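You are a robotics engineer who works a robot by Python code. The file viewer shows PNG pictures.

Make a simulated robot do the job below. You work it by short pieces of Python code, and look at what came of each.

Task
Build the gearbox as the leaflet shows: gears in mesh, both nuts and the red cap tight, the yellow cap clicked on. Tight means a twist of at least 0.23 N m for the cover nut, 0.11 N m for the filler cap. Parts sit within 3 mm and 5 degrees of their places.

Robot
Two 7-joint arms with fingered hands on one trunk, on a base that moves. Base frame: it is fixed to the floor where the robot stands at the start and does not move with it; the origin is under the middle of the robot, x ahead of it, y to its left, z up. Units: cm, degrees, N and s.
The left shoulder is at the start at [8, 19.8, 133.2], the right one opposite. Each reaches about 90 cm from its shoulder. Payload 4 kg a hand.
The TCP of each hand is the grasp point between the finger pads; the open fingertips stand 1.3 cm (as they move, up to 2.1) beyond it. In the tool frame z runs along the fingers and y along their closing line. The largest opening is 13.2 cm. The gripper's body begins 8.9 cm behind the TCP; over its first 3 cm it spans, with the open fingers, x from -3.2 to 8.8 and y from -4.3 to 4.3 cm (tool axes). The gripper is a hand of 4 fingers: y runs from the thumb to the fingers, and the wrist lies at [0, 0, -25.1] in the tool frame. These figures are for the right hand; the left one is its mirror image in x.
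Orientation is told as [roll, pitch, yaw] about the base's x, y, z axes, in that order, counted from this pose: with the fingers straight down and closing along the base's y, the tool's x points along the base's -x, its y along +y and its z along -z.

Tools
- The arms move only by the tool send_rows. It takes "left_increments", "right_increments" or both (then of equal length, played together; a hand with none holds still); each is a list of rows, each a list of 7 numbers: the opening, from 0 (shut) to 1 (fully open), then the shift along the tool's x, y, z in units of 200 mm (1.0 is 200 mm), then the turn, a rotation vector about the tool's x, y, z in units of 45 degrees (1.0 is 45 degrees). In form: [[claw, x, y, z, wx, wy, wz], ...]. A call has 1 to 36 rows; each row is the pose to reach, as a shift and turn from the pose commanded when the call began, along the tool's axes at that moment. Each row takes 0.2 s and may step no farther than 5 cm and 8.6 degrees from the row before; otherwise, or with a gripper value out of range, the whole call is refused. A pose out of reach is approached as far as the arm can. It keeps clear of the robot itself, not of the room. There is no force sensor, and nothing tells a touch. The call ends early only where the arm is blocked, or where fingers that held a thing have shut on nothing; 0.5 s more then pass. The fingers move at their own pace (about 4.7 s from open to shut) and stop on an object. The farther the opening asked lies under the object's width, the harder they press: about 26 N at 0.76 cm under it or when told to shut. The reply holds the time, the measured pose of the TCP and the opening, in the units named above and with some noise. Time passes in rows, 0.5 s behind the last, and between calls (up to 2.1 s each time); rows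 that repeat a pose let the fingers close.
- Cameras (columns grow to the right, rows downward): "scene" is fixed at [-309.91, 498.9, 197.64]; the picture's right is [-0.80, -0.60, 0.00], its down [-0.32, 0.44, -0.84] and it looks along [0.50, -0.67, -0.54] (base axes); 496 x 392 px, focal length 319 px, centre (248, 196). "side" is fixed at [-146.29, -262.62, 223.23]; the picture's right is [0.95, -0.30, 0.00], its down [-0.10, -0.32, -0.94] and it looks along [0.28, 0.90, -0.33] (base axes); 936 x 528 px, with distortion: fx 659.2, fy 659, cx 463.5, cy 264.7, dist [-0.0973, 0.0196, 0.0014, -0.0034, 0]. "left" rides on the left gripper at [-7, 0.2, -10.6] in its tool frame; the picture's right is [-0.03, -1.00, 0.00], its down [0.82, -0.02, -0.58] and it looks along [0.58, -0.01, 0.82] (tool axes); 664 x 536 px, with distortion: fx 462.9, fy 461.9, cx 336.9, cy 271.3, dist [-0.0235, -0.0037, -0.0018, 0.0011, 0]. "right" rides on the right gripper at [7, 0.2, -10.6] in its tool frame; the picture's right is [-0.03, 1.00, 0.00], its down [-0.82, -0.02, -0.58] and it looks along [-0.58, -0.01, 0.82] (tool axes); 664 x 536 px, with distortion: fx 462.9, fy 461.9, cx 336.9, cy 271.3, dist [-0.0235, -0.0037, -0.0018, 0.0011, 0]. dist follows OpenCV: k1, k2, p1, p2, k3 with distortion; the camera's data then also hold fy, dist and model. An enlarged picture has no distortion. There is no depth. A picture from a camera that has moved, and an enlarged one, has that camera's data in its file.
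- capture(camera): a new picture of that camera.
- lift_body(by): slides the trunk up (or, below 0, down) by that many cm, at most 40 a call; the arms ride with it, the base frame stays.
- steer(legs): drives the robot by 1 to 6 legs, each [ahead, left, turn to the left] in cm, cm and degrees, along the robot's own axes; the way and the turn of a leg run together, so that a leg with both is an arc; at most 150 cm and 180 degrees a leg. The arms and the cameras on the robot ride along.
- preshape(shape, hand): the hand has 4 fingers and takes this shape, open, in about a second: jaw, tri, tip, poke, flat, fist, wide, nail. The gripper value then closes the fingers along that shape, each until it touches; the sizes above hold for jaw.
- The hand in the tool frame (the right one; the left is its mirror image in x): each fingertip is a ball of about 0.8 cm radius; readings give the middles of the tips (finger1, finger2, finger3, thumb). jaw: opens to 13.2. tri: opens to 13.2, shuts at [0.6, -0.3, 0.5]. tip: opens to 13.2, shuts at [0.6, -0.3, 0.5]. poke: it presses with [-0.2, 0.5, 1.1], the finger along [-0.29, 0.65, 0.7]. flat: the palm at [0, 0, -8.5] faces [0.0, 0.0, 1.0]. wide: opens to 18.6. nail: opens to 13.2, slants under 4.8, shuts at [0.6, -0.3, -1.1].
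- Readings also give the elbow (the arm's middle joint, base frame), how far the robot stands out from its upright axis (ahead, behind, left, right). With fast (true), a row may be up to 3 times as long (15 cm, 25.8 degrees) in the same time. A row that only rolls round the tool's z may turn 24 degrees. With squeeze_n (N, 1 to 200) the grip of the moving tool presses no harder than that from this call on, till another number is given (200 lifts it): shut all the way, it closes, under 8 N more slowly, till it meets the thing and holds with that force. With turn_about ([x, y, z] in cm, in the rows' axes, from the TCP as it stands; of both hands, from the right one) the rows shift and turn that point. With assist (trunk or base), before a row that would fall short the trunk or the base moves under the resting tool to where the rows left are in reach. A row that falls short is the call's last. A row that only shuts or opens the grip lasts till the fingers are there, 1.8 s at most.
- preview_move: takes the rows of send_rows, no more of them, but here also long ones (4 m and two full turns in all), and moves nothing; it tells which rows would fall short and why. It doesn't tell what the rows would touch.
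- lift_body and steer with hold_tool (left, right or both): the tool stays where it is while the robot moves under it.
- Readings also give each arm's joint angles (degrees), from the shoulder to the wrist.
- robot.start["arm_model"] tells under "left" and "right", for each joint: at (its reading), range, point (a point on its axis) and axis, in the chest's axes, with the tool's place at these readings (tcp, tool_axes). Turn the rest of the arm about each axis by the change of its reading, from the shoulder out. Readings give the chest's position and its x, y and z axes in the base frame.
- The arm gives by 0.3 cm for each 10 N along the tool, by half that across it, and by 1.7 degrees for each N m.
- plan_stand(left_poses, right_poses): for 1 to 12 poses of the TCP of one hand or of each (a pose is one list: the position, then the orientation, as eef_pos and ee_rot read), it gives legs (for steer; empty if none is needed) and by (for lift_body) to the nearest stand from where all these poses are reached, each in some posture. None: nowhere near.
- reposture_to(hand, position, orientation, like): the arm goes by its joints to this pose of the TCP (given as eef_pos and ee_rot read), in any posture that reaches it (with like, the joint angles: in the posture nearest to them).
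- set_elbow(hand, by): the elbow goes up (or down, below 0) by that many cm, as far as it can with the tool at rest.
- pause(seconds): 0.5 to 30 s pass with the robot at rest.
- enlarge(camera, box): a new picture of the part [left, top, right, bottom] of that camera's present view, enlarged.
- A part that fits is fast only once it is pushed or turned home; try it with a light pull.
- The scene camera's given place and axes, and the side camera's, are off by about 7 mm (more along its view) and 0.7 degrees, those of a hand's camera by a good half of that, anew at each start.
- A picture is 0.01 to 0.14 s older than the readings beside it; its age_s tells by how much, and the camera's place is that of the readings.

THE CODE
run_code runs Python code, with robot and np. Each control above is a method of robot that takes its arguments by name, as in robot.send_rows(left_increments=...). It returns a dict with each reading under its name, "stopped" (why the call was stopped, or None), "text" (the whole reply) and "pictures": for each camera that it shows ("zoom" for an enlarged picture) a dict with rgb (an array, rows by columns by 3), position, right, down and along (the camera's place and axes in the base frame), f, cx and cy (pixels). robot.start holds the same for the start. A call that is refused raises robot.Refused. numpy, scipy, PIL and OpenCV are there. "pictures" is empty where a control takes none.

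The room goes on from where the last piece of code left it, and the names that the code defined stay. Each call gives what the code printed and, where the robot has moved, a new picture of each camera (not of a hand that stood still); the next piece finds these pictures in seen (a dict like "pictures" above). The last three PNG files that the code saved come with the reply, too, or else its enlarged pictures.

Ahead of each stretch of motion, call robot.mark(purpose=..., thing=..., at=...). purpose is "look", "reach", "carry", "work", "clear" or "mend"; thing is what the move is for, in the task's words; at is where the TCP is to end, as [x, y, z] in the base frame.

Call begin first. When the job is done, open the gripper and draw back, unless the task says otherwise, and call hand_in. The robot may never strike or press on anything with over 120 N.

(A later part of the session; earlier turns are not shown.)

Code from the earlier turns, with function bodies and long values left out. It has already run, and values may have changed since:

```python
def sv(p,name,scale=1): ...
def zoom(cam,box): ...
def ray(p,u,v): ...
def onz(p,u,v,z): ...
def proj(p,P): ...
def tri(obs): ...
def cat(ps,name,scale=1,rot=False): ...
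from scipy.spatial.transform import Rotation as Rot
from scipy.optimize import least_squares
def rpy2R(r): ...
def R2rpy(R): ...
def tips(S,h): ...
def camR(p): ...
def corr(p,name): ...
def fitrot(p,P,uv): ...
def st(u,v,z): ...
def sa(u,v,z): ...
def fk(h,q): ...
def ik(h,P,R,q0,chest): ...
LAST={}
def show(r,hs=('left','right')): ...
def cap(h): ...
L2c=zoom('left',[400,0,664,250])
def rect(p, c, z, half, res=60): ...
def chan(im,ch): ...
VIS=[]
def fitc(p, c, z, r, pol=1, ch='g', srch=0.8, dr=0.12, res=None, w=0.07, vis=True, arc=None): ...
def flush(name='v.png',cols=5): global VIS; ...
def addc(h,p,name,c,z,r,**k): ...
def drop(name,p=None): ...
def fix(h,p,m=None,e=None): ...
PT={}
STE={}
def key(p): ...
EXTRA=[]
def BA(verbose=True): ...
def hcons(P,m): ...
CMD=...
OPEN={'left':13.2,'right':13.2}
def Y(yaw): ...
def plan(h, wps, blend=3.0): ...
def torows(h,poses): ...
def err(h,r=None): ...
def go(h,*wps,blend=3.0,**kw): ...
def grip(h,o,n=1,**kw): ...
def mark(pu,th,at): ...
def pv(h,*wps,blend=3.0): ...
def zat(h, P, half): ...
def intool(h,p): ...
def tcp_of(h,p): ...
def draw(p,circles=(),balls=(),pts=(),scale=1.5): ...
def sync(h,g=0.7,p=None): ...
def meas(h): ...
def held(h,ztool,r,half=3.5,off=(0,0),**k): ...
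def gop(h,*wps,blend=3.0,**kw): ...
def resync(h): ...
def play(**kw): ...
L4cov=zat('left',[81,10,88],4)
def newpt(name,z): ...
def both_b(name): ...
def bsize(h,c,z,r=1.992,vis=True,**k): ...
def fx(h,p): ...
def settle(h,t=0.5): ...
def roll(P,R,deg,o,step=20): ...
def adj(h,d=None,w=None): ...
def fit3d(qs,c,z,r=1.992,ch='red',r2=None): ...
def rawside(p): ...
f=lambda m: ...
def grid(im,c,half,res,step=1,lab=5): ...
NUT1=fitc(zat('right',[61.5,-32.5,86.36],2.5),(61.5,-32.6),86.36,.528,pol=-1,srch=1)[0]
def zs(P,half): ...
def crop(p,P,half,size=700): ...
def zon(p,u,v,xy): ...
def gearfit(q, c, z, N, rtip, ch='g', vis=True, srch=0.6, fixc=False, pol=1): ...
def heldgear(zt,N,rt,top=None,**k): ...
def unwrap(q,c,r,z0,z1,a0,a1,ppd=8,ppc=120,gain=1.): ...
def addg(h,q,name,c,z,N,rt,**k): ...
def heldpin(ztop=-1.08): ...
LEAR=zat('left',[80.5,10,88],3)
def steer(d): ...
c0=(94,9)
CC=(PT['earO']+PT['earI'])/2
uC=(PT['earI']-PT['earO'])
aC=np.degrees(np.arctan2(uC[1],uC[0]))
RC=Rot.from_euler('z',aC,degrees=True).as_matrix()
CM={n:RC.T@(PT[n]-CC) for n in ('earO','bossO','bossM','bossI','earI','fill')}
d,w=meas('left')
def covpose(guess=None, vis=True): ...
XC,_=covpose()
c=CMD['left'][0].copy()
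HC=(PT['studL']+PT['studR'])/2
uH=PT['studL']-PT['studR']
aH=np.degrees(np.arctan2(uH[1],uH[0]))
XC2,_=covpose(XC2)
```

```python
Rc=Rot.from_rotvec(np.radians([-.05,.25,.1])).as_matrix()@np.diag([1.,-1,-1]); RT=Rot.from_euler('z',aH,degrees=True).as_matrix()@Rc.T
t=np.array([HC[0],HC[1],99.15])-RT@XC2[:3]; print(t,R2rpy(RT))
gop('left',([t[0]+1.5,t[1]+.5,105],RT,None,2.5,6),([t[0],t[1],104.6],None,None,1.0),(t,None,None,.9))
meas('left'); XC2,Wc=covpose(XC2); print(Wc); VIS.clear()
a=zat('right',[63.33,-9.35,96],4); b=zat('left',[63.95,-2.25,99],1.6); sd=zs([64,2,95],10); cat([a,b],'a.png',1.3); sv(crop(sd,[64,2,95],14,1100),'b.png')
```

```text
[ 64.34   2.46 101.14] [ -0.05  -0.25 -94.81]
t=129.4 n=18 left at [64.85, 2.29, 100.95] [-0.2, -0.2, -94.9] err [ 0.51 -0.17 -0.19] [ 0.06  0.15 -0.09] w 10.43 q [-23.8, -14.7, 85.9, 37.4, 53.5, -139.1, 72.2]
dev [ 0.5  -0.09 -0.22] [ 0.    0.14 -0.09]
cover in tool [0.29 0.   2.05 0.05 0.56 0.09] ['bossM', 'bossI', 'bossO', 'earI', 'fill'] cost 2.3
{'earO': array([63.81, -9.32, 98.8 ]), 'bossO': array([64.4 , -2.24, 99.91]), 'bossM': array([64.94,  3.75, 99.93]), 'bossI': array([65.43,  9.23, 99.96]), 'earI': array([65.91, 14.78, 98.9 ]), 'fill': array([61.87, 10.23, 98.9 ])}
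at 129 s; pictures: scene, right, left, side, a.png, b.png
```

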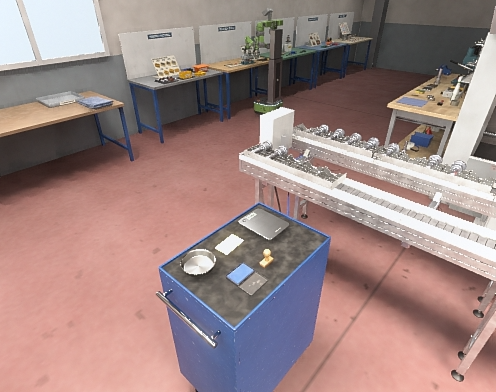

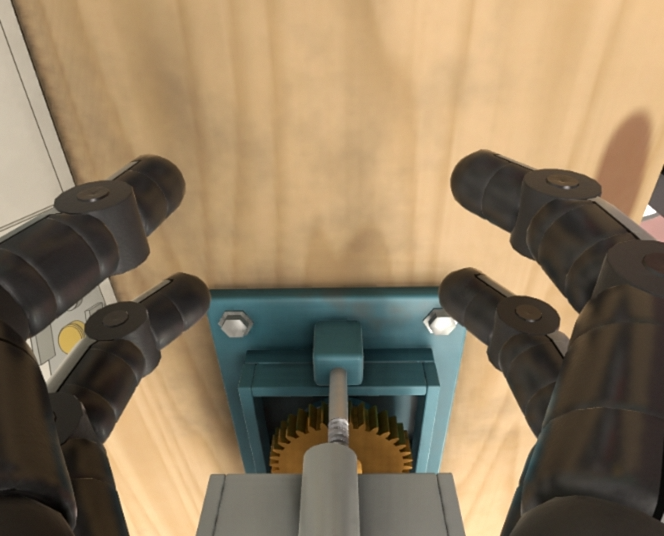

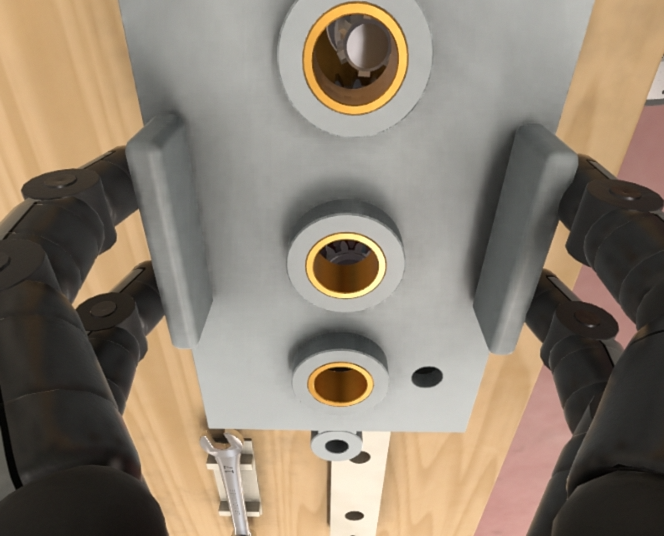

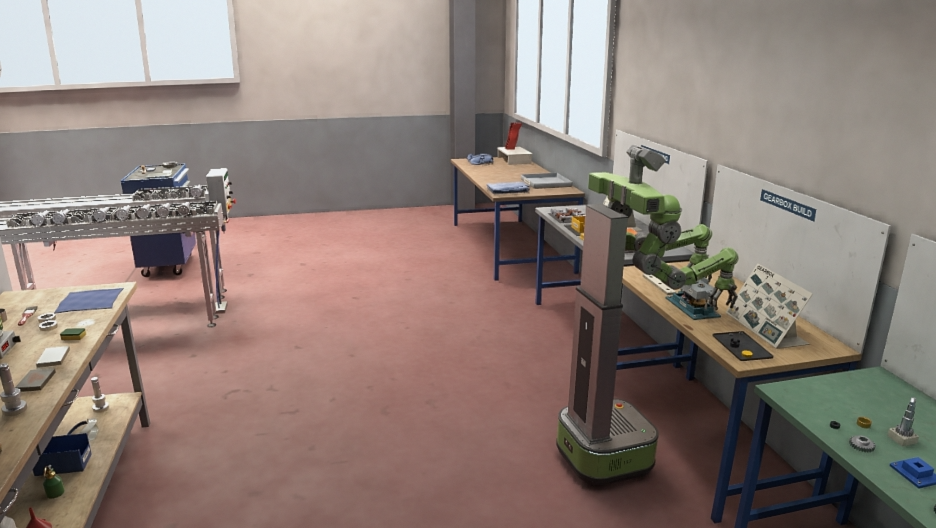

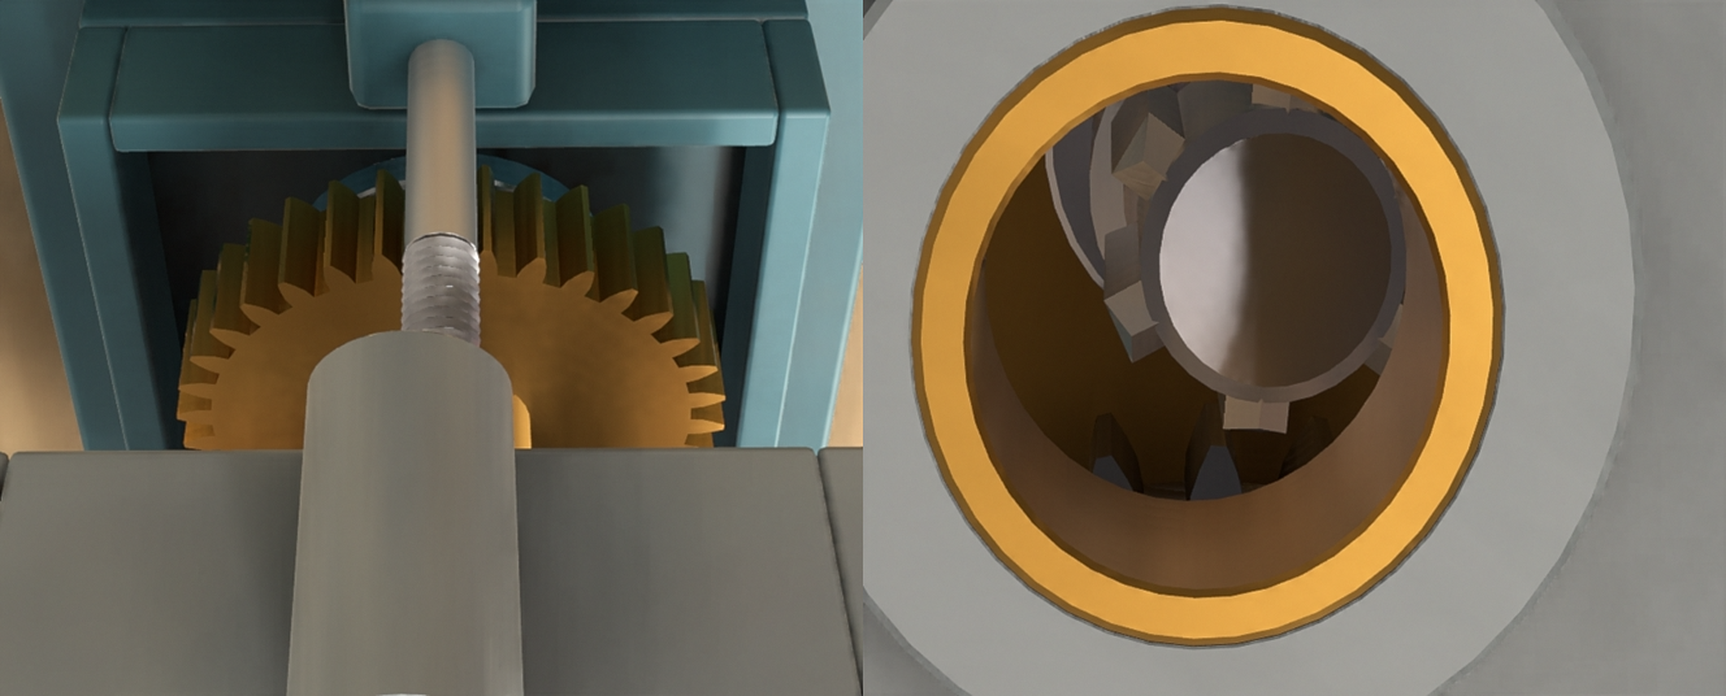

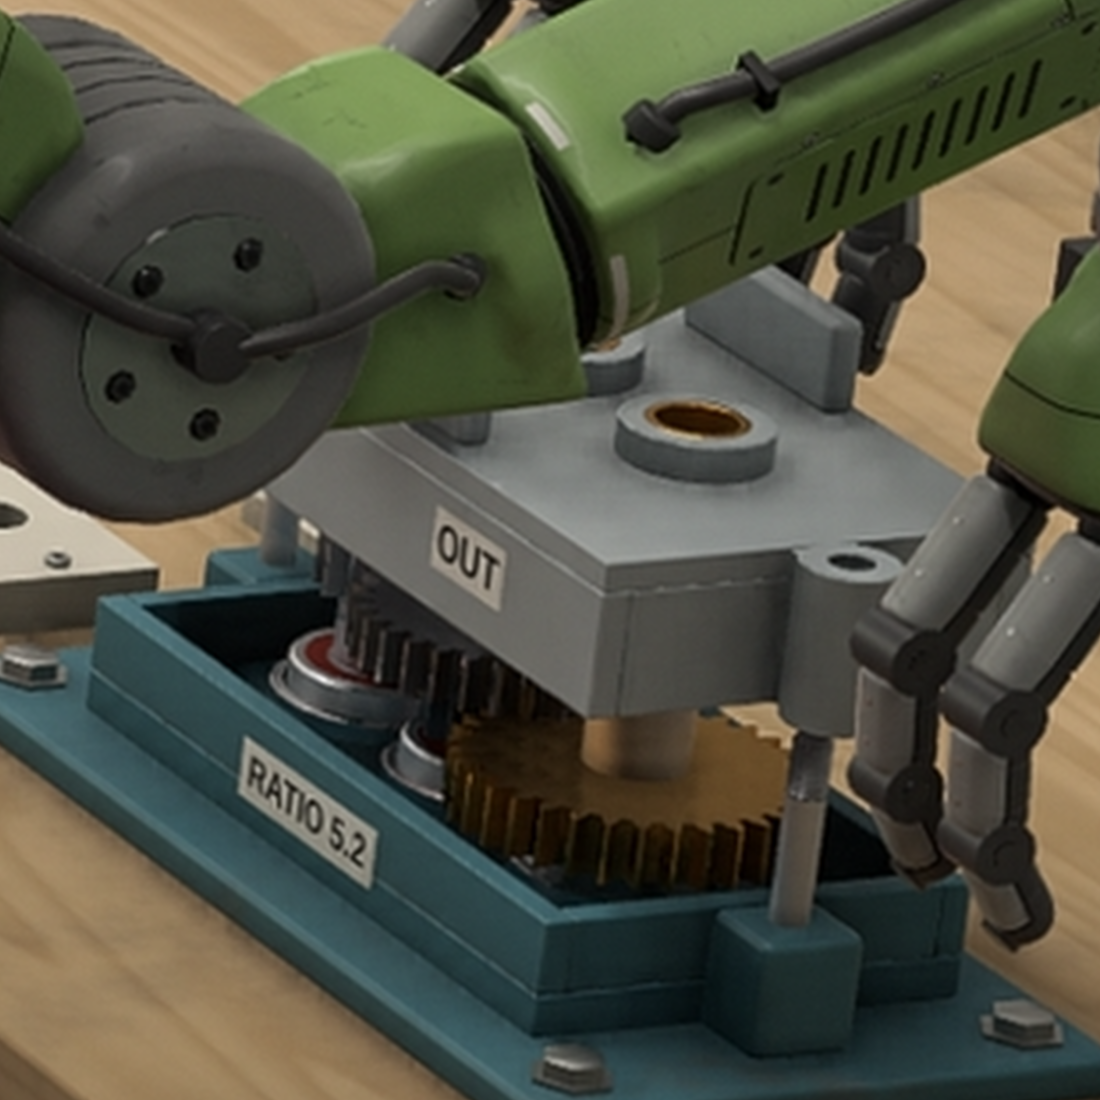

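```python
def covcheck():
    global XC2
    XC2,Wc=covpose(XC2,vis=False)
    A=fitc(zat('left',PT['brTop'],1.4),PT['brTop'],97.43,.606,pol=0,srch=.4,dr=.02); print('shaft',A,'bossO',Wc['bossO'],'earO',Wc['earO'],'earI',Wc['earI'],'yaw',np.degrees(np.arctan2(*(Wc['earI']-Wc['earO'])[[1,0]])))
    return A[0],Wc
A,Wc=covcheck()
def ony(p,u,v,y):
    o,d=ray(p,u,v); return o+d*(y-o[1])/d[1]
print('stud',ony(a,441/1.3,310/1.3,-9.35),'ear',ony(a,410/1.3,400/1.3,-9.35),ony(a,405/1.3,660/1.3,-9.35))
print('side ear',fitc(sd,Wc['earO'],Wc['earO'][2],.556,pol=-1,srch=.8,dr=.1),'side boss',fitc(sd,Wc['bossO'],Wc['bossO'][2],1.275,ch='yel',srch=.8,dr=.05))
flush()
```

```text
cover in tool [0.29 0.01 2.05 0.03 0.54 0.08] ['bossM', 'bossI', 'bossO', 'earI', 'fill'] cost 2.6
shaft (array([63.96, -2.17, 97.43]), np.float64(0.598174727605949), np.float64(0.41)) bossO [64.41 -2.24 99.91] earO [63.81 -9.32 98.8 ] earI [65.91 14.78 98.9 ] yaw 85.021361934031
stud [63.24 -9.35 93.78] ear [63.63 -9.35 95.02] [63.64 -9.35 98.1 ]
side ear (array([64.35, -8.8 , 98.8 ]), np.float64(0.547301401636022), np.float64(0.36)) side boss (array([64.82, -1.89, 99.91]), np.float64(1.2659414230781096), np.float64(0.34))
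at 129 s; pictures: v.png
```

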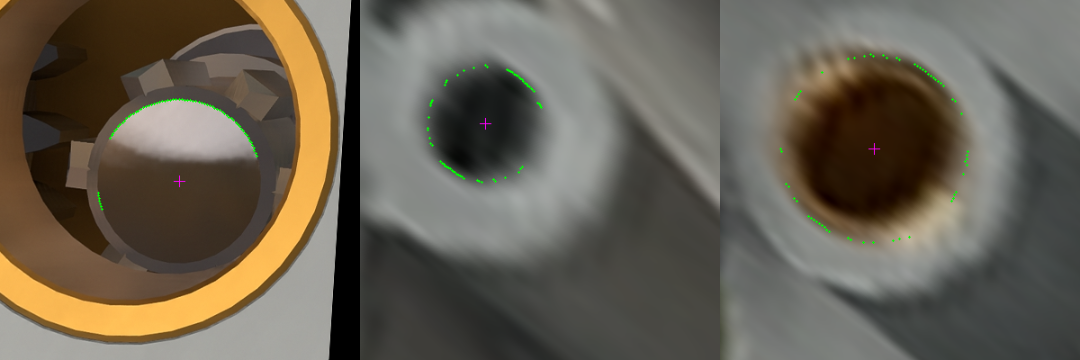

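```python
adj('left',d=np.array([.5,-.06,-.2]))
def Rz(a): return Rot.from_euler('z',a,degrees=True).as_matrix()
c=CMD['left'][0].copy()
go('left',(c+[-.44,.02,.03],Rz(.15)@CMD['left'][1],None,.25),blend=1); meas('left')
A,Wc=covcheck(); VIS.clear()
a=zat('right',[63.33,-9.35,95],2.5); b=zat('left',[63.95,-2.25,99],1.6); cat([a,b],'a.png',1.3)
```

```text
t=130.9 n=3 left at [64.23, 2.38, 101.14] [-0.2, -0.2, -94.9] err [-0.17 -0.04  0.17] [ 0.06  0.15 -0.24] w 10.43 q [-24.2, -16.5, 87.2, 38.1, 53.7, -139.4, 72.7]
dev [-0.19  0.02  0.12] [ 0.02  0.08 -0.25]
cover in tool [0.29 0.01 2.05 0.06 0.53 0.08] ['bossM', 'bossI', 'bossO', 'earI', 'fill'] cost 2.4
shaft (array([63.9 , -2.07, 97.43]), np.float64(0.6018829347037165), np.float64(0.71)) bossO [ 63.76  -2.19 100.04] earO [63.16 -9.28 98.93] earI [65.27 14.83 99.04] yaw 85.00061284515432
at 131 s; pictures: scene, left, side, a.png
```

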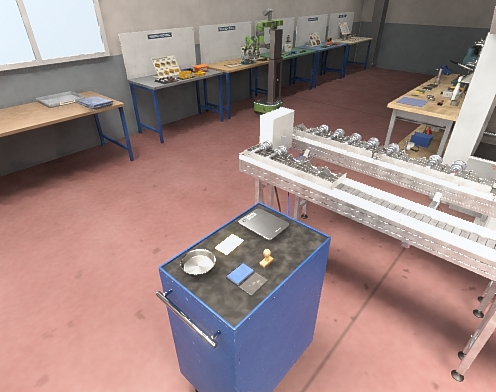

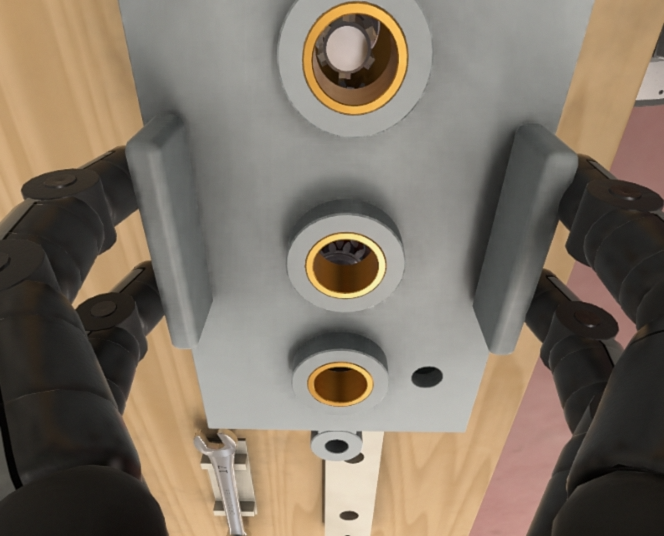

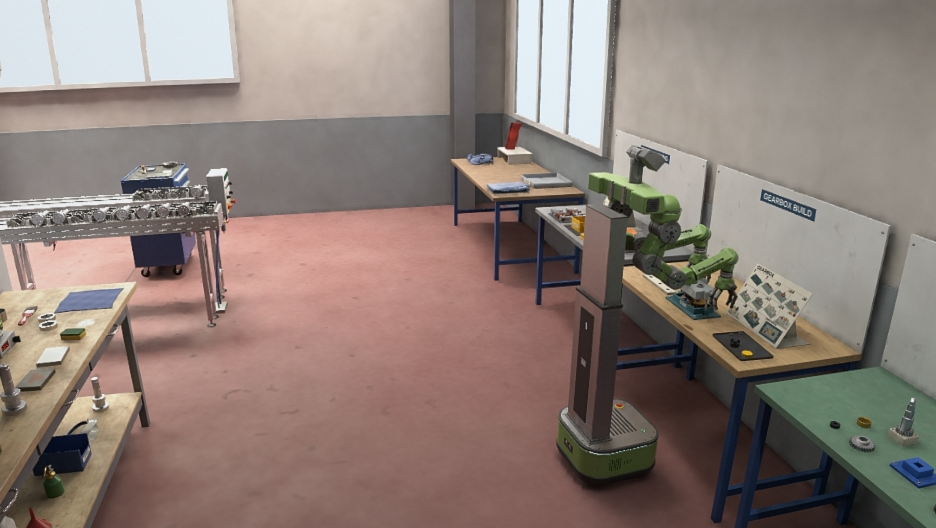

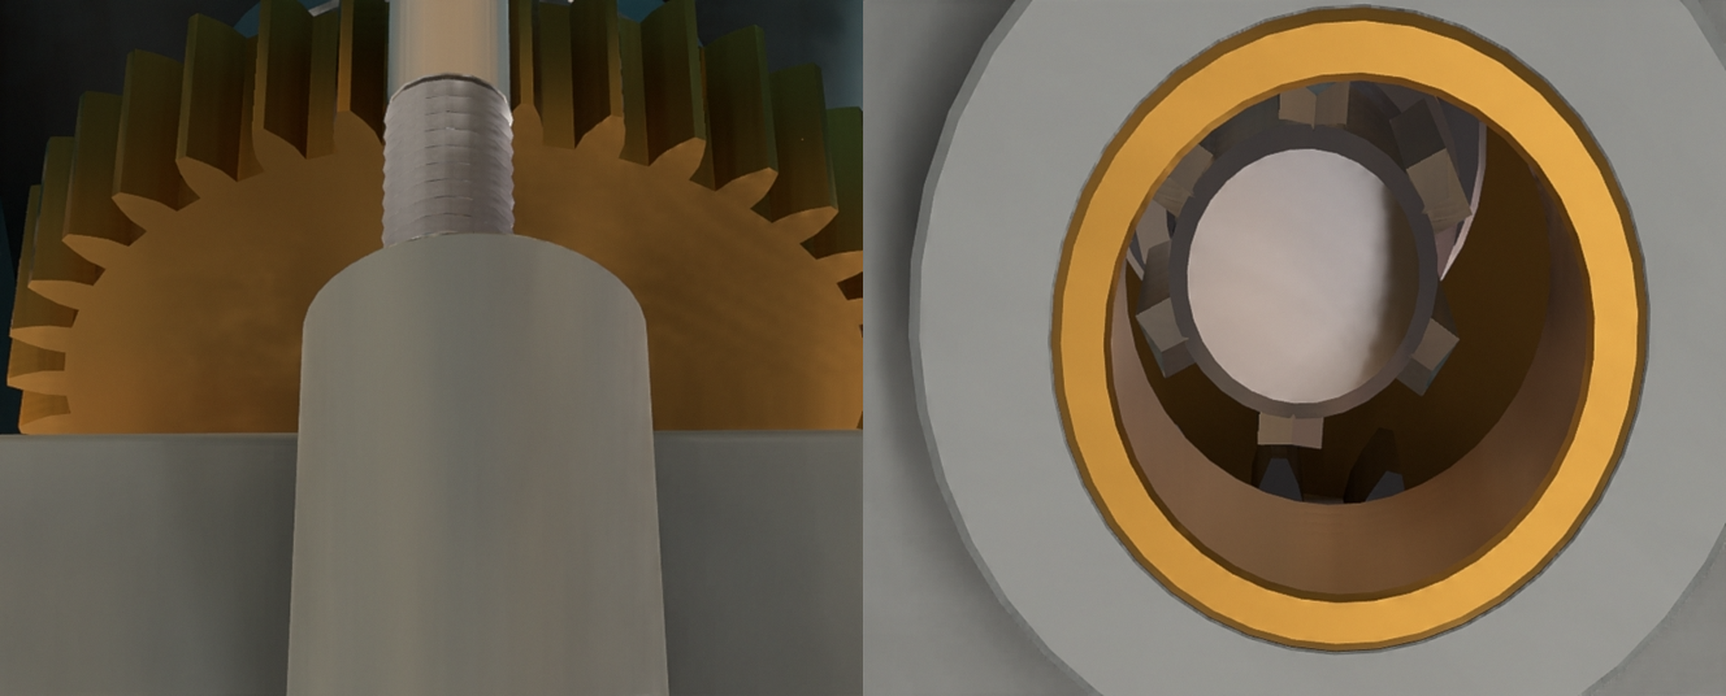

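```python
settle('left',0.6)
A,Wc=covcheck(); VIS.clear()
a=zat('right',[63.33,-9.35,95],2.5); sv(a,'a.png',1.3)
```

```text
t 131.5 [17.69, -0.07, 138.08] [1.0, 0.0021, -0.0029] [0.0029, -0.0004, 1.0]
dev [-0.18  0.02  0.12] [ 0.02  0.08 -0.25]
cover in tool [0.29 0.01 2.05 0.04 0.54 0.08] ['bossM', 'bossI', 'bossO', 'earI', 'fill'] cost 2.5
shaft (array([63.92, -2.1 , 97.43]), np.float64(0.600978877480295), np.float64(0.71)) bossO [ 63.77  -2.19 100.04] earO [63.17 -9.28 98.93] earI [65.28 14.83 99.04] yaw 85.002343646754
at 132 s; pictures: scene, side, a.png
```

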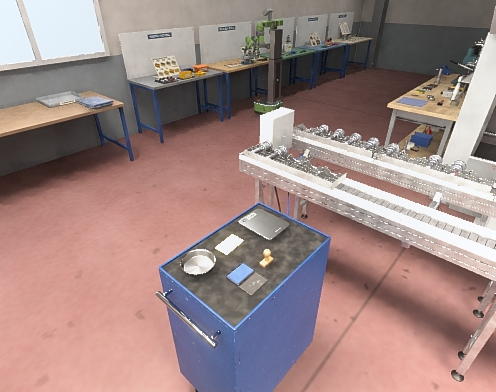

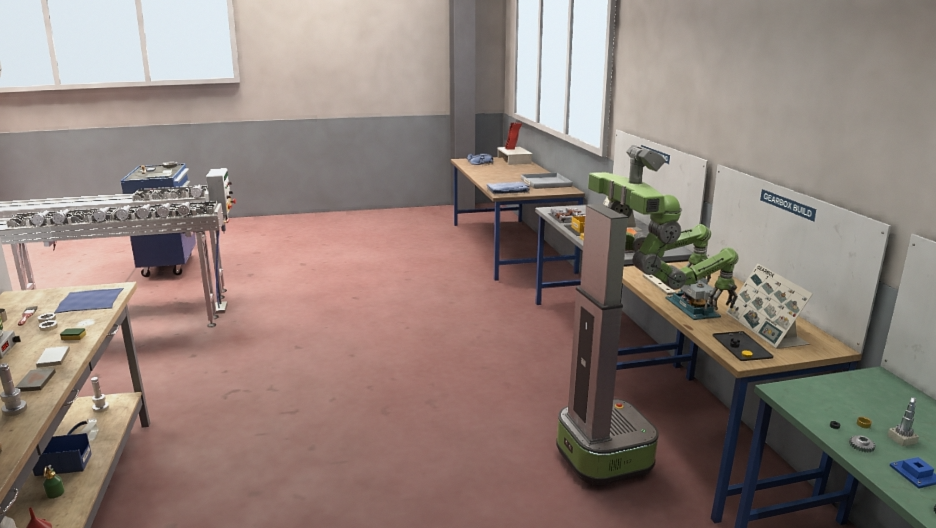

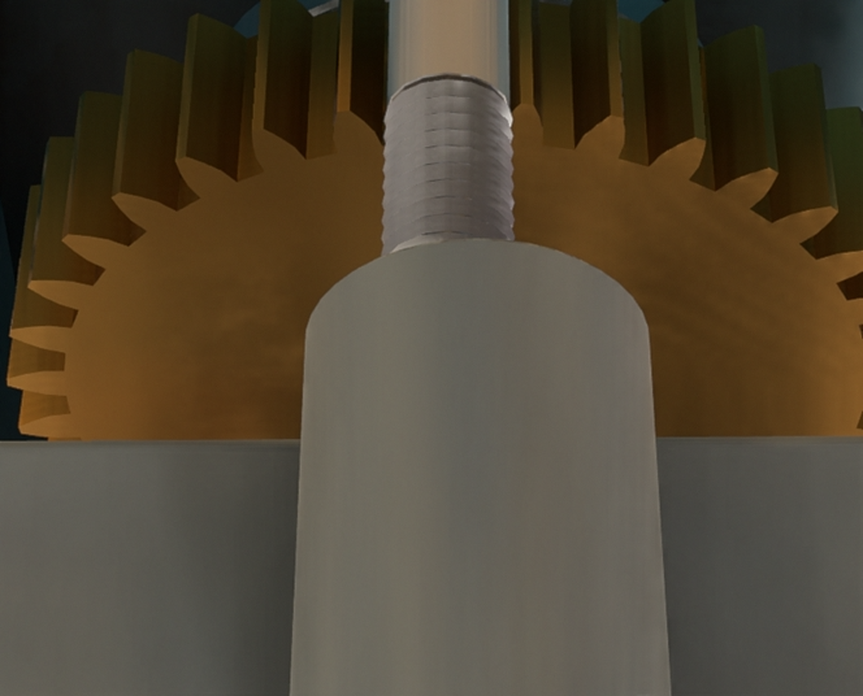

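```python
adj('left',d=np.array([-.15,.02,.1]))
c=CMD['left'][0].copy()
go('left',(c+[.17,0,0],Rz(.12)@CMD['left'][1],None,.1),(c+[.17,0,-.9],None,None,.22),blend=1); meas('left')
A,Wc=covcheck(); VIS.clear()
a=zat('right',[63.33,-9.35,94],2.5); b=zat('left',[63.95,-2.25,99],1.6); cat([a,b],'a.png',1.3)
```

```text
t=133.2 n=7 left at [64.4, 2.49, 100.31] [-0.2, -0.4, -94.5] err [-0.02  0.05  0.14] [-0.14  0.16  0.04] w 10.43 q [-23.9, -15.9, 85.5, 38.2, 52.7, -137.7, 71.7]
dev [-0.01  0.07  0.07] [-0.15  0.11  0.09]
cover in tool [ 0.28  0.    2.07  0.21 -0.09  0.1 ] ['bossM', 'bossI', 'bossO', 'earI', 'fill'] cost 3.3
shaft (array([63.97, -2.14, 97.43]), np.float64(0.5992175590494735), np.float64(0.73)) bossO [64.03 -2.17 99.22] earO [63.49 -9.27 98.21] earI [65.38 14.85 98.  ] yaw 85.50595420948858
at 133 s; pictures: scene, left, side, a.png
```

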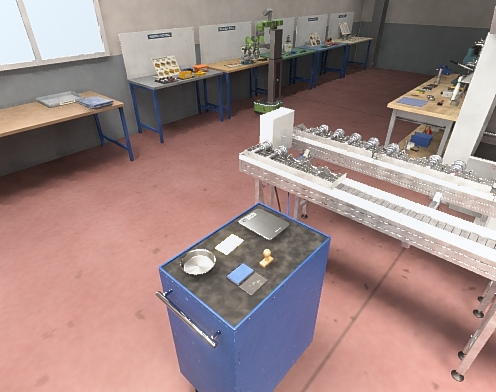

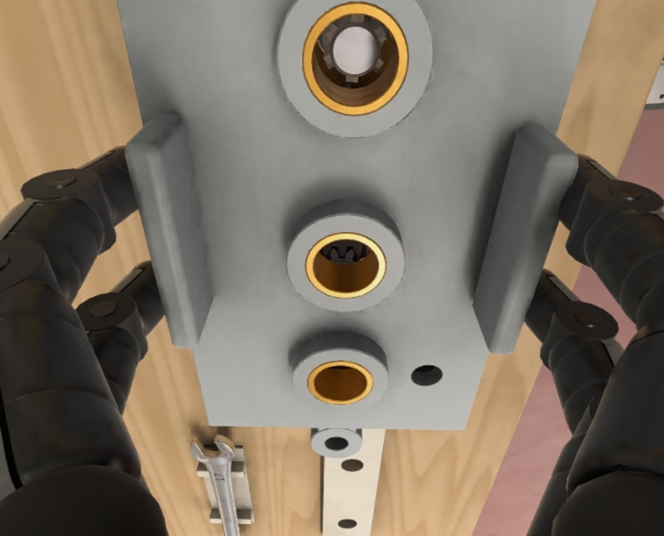

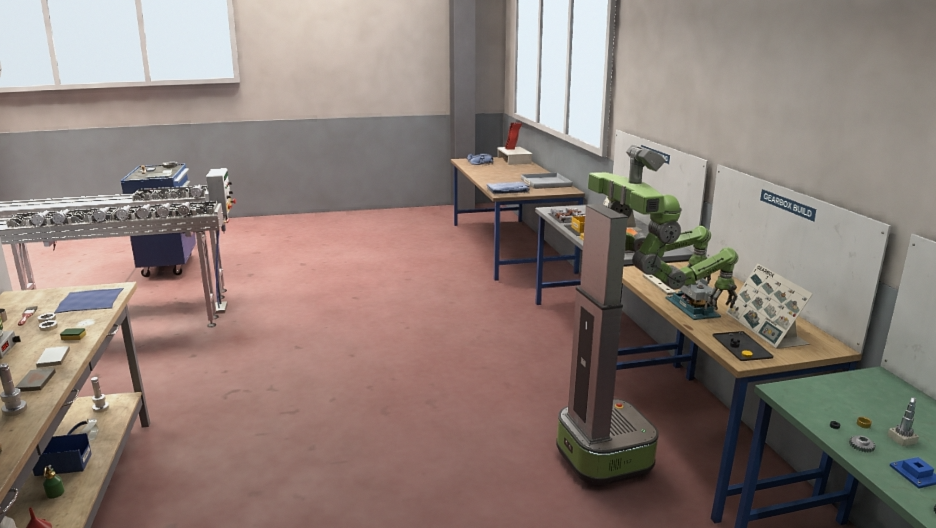

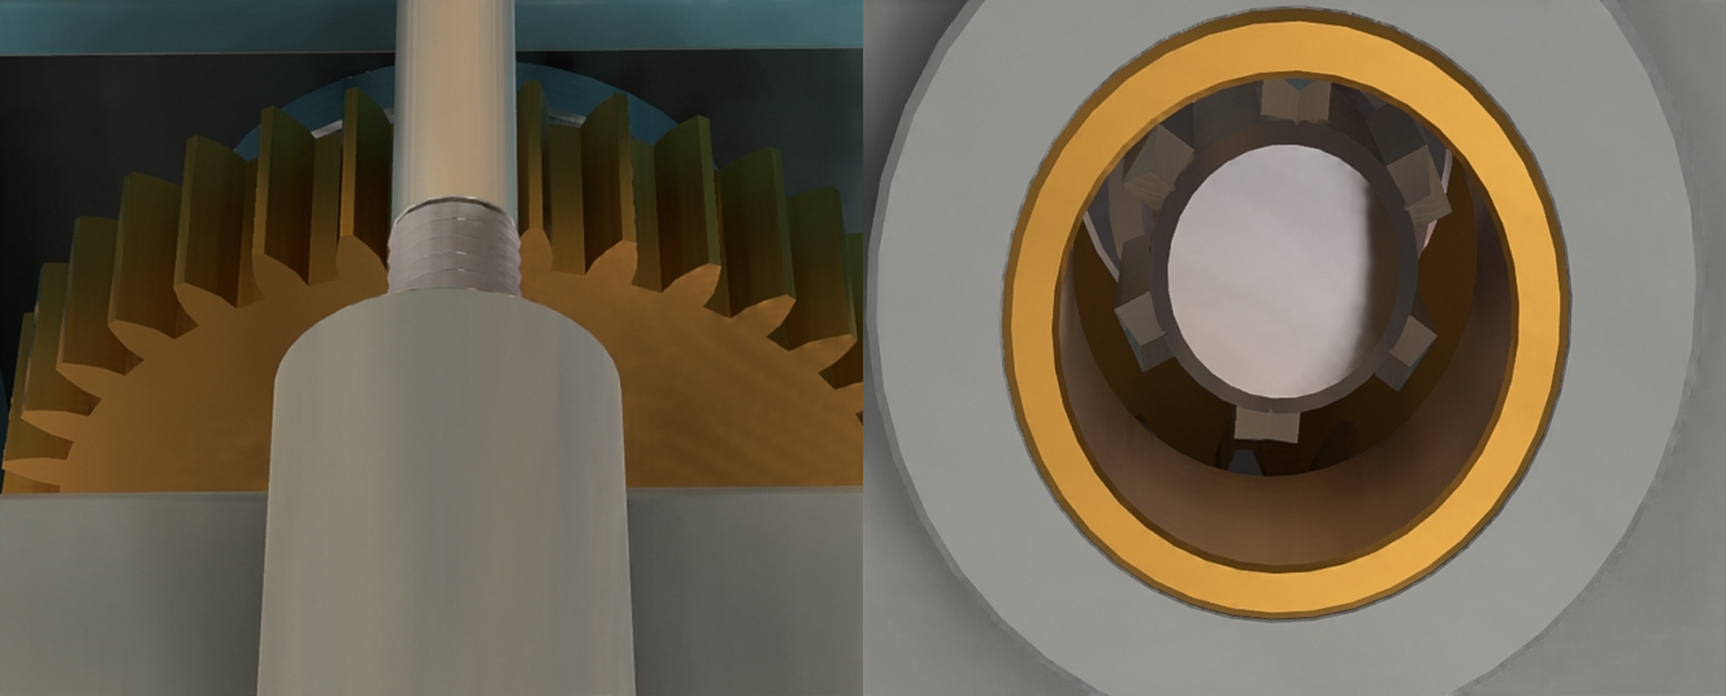

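```python
c=CMD['left'][0].copy()
go('left',(c+[-.04,-.03,-.3],Rz(-.15)@CMD['left'][1],None,.2),(c+[-.04,-.03,-1.6],None,None,.33),blend=1); meas('left')
XC2,Wc=covpose(XC2,vis=False); print(Wc['earO'],Wc['earI'])
a=zat('right',[63.33,-9.35,93],3); b=zat('left',[63.95,-2.25,98],1.6); cat([a,b],'a.png',1.0)
```

```text
t=134.8 n=6 left at [64.28, 2.29, 98.64] [-0.2, -0.2, -94.6] err [-0.1  -0.12  0.07] [0.06 0.15 0.09] w 10.42 q [-24.1, -15.9, 82.7, 39.4, 50.5, -134.8, 69.8]
dev [-0.02 -0.03  0.  ] [0.05 0.12 0.17]
cover in tool [0.29 0.01 2.04 0.   0.63 0.1 ] ['bossM', 'bossI', 'bossO', 'earI', 'fill'] cost 2.4
[63.51 -9.3  96.38] [65.43 14.82 96.56]
at 135 s; pictures: scene, left, side, a.png
```

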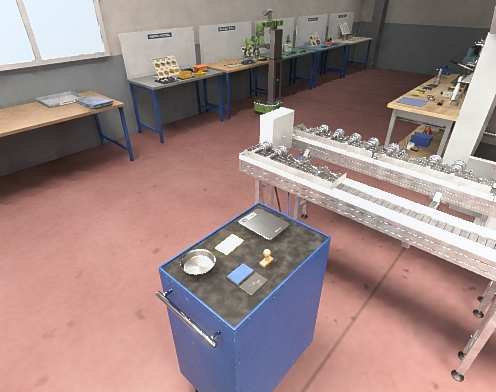

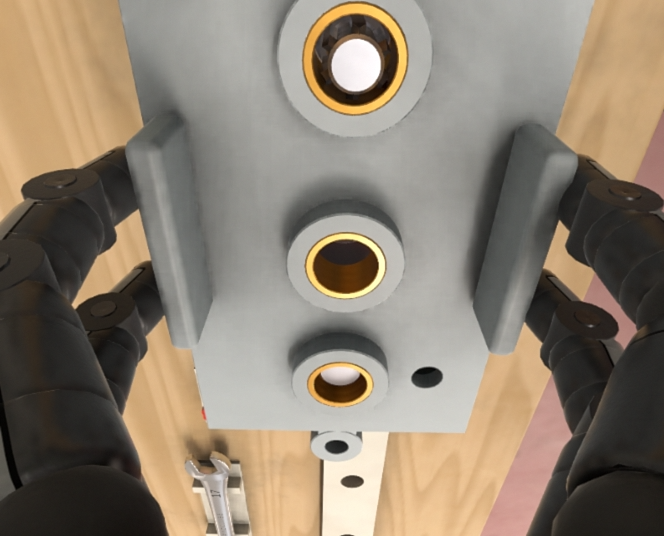

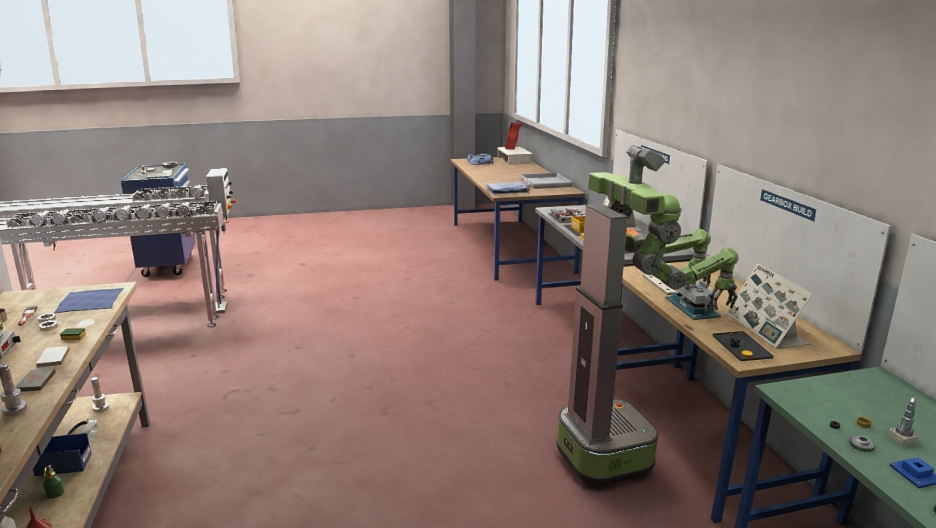

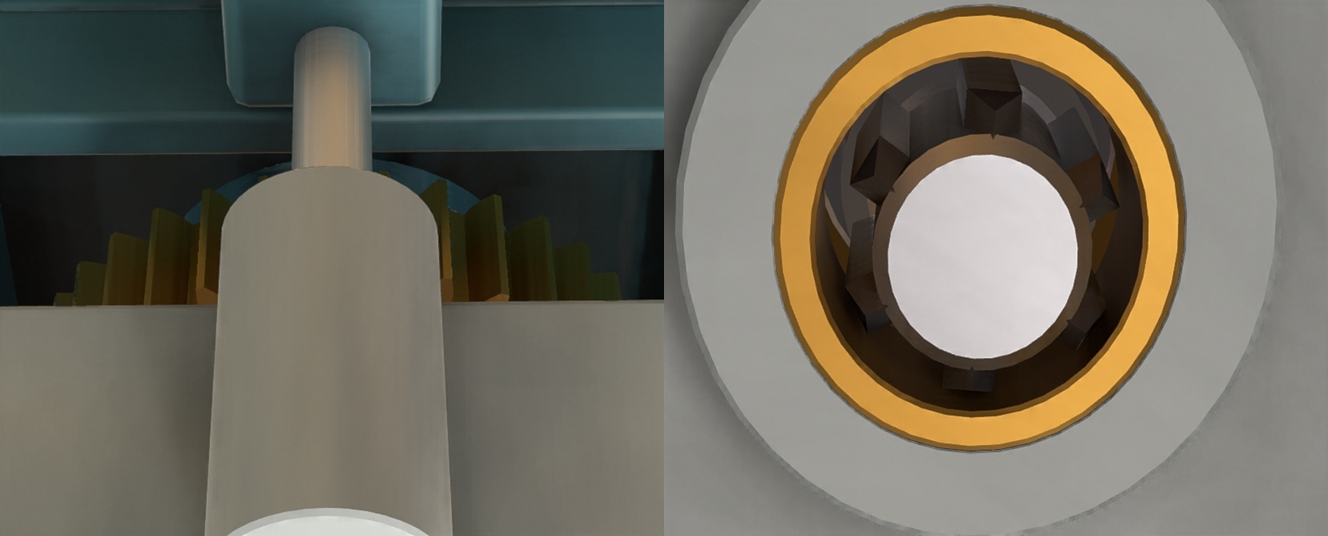

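```python
c=CMD['left'][0].copy()
go('left',(c+[-.03,0,-3.25],Rz(-.1)@CMD['left'][1],None,.45),blend=1.5); meas('left')
XC2,Wc=covpose(XC2,vis=False); print(Wc['earO'],Wc['earI'])
a=zat('right',[63.33,-9.35,92],4); sd=zs([64,2,92],10); sv(a,'a.png'); sv(crop(sd,[64,2,92],14,1100),'b.png')
```

```text
t=136.6 n=8 left at [64.33, 2.42, 95.62] [-0.2, -0.2, -94.6] err [-0.02  0.01  0.3 ] [0.06 0.15 0.19] w 10.42 q [-24.1, -15.6, 78.0, 40.9, 47.0, -129.6, 66.2]
dev [0.05 0.01 0.25] [0.   0.14 0.23]
cover in tool [0.31 0.01 2.05 0.23 0.81 0.1 ] ['bossM', 'bossI', 'bossO', 'fill'] cost 1.4
[63.53 -9.34 93.36] [65.48 14.78 93.57]
at 137 s; pictures: scene, left, side, a.png, b.png
```

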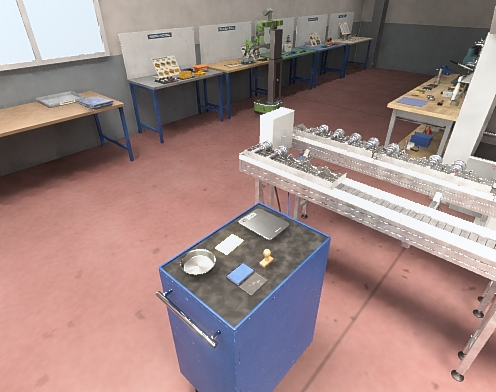

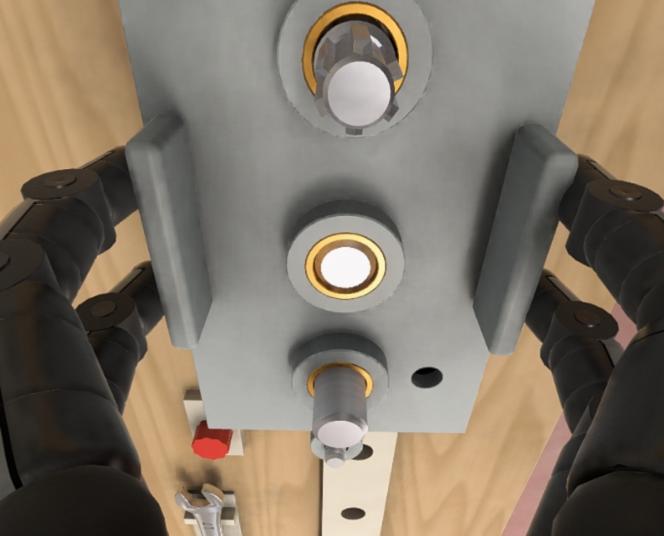

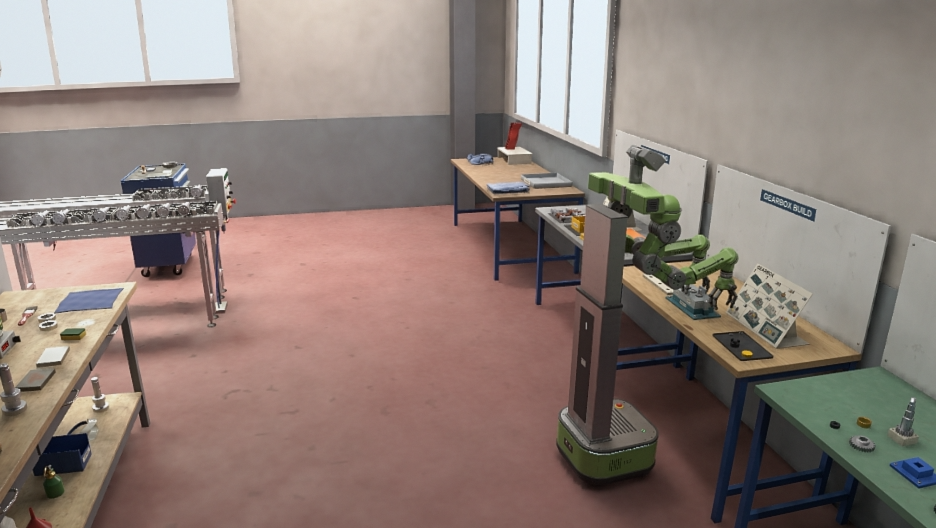

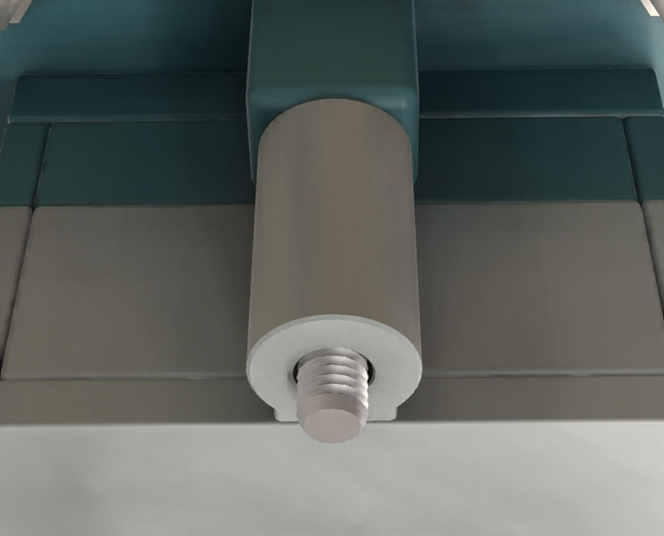

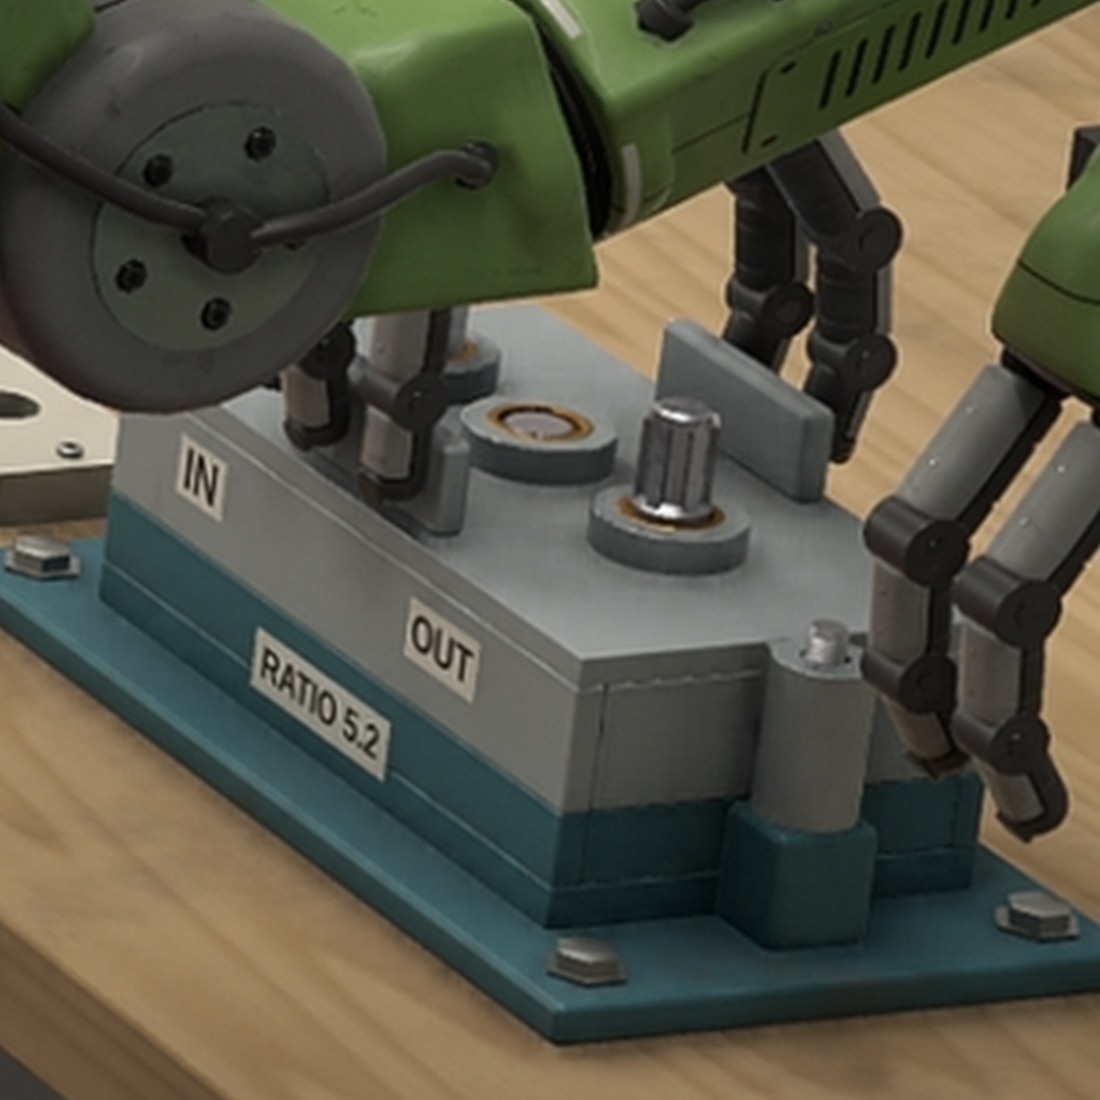

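```python
c=CMD['left'][0].copy(); Rl=CMD['left'][1]
mark('clear','cover',[70,33,99])
play(left=[(c+[0,0,.15],Rl,12.6)]*4)
XC2,Wc=covpose(XC2,vis=False); print(Wc)
p=cap('left')
for n,z in (('cFill',93.45),('cBossM',94.53),('cBossO',94.53)): newpt(n,z)
addc('left',zat('left',Wc['fill'],1.7),'cFill',Wc['fill'],93.45,.661,pol=-1,srch=.4,dr=.04)
addc('left',zat('left',Wc['bossM'],2.5),'cBossM',Wc['bossM'],94.53,1.275,ch='yel',srch=.4,dr=.04)
addc('left',zat('left',PT['studL'],1.5),'studL',PT['studL'],94.56,.4,pol=0,srch=.4,dr=.04)
SPL1=zat('left',[63.95,-2.2,97.2],1.4); flush()
mark('reach','nut',[61.5,-33,86.9])
r=robot.preshape(shape='nail',hand='right'); show(r,('right',)); OPEN['right']=13.2; print(r['right_fingertips']); meas('right'); resync('right')
c=CMD['left'][0].copy()
pl=plan('left',[(c+[0,0,4.5],None,12.6,2),([67,16,101],-170,8),([70,33,99],-272,6)])
YN=111.3; t=NUT1-Y(YN)@[-1.8,0,0]
pr=plan('right',[([t[0],t[1],90.5],YN,2.8,.8)])
play(left=pl,right=pr); meas('left'); meas('right'); print(LAST['right_fingertips'])
sv(crop(zs([62,-34,91],7),[62,-34,91],8,1000),'a.png')
```

```text
t=137.9 n=4 left at [64.21, 2.35, 95.53] [-0.2, -0.2, -94.8] err [-0.14 -0.06  0.06] [ 0.06  0.15 -0.01] w 12.67 q [-24.1, -15.4, 77.6, 40.7, 46.9, -129.3, 65.9]
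cover in tool [ 0.4   0.08  1.9   0.21  0.84 -0.18] ['bossM', 'bossI', 'bossO', 'fill'] cost 1.6
{'earO': array([63.32, -9.3 , 93.48]), 'bossO': array([63.86, -2.21, 94.63]), 'bossM': array([64.34,  3.78, 94.69]), 'bossI': array([64.78,  9.26, 94.74]), 'earI': array([65.21, 14.83, 93.72]), 'fill': array([61.21, 10.24, 93.71])}
cFill [61.17 10.53 93.45] 0.67 0.44
cBossM [64.33  3.9  94.53] 1.29 0.82
studL [65.28 14.8  94.56] 0.403 0.48
t 138.8 stopped None
right [62.28, -22.17, 96.72] [-0.1, 0.0, 85.0] w 12.51 q [3.7, -26.7, 73.2, 65.0, 122.4, 144.9, -56.3]
[[1.79, 7.32, 0.53], [-1.81, 7.42, 0.54], [-1.76, -7.33, 0.43], [1.82, -7.37, 0.63]]
dev [ 0.49 -0.06 -0.24] [-0.01  0.14  0.07]
t=145.1 n=26 left at [69.92, 32.94, 98.77] [0.2, 0.2, 88.0] err [-0.08 -0.06 -0.23] [-0.19  0.21 -0.  ] w 5.99 q [16.4, 3.8, 51.7, 57.7, 61.8, -149.7, -136.9]
t=145.1 n=26 right at [61.9, -34.38, 90.58] [0.4, -0.1, 111.3] err [-0.27  0.25  0.08] [-0.05  0.41  0.  ] w 2.91 q [22.0, -19.5, 64.4, 56.3, 135.1, 126.7, -88.1]
dev [-0.06 -0.03 -0.21] [-0.14  0.17 -0.02]
dev [-0.18  0.23  0.14] [-0.02  0.35  0.03]
[[1.83, 2.12, -0.96], [-1.76, 2.18, -1.08], [-1.8, -2.21, -1.09], [1.79, -2.15, -0.99]]
at 145 s; pictures: scene, right, left, side, v.png, a.png
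```

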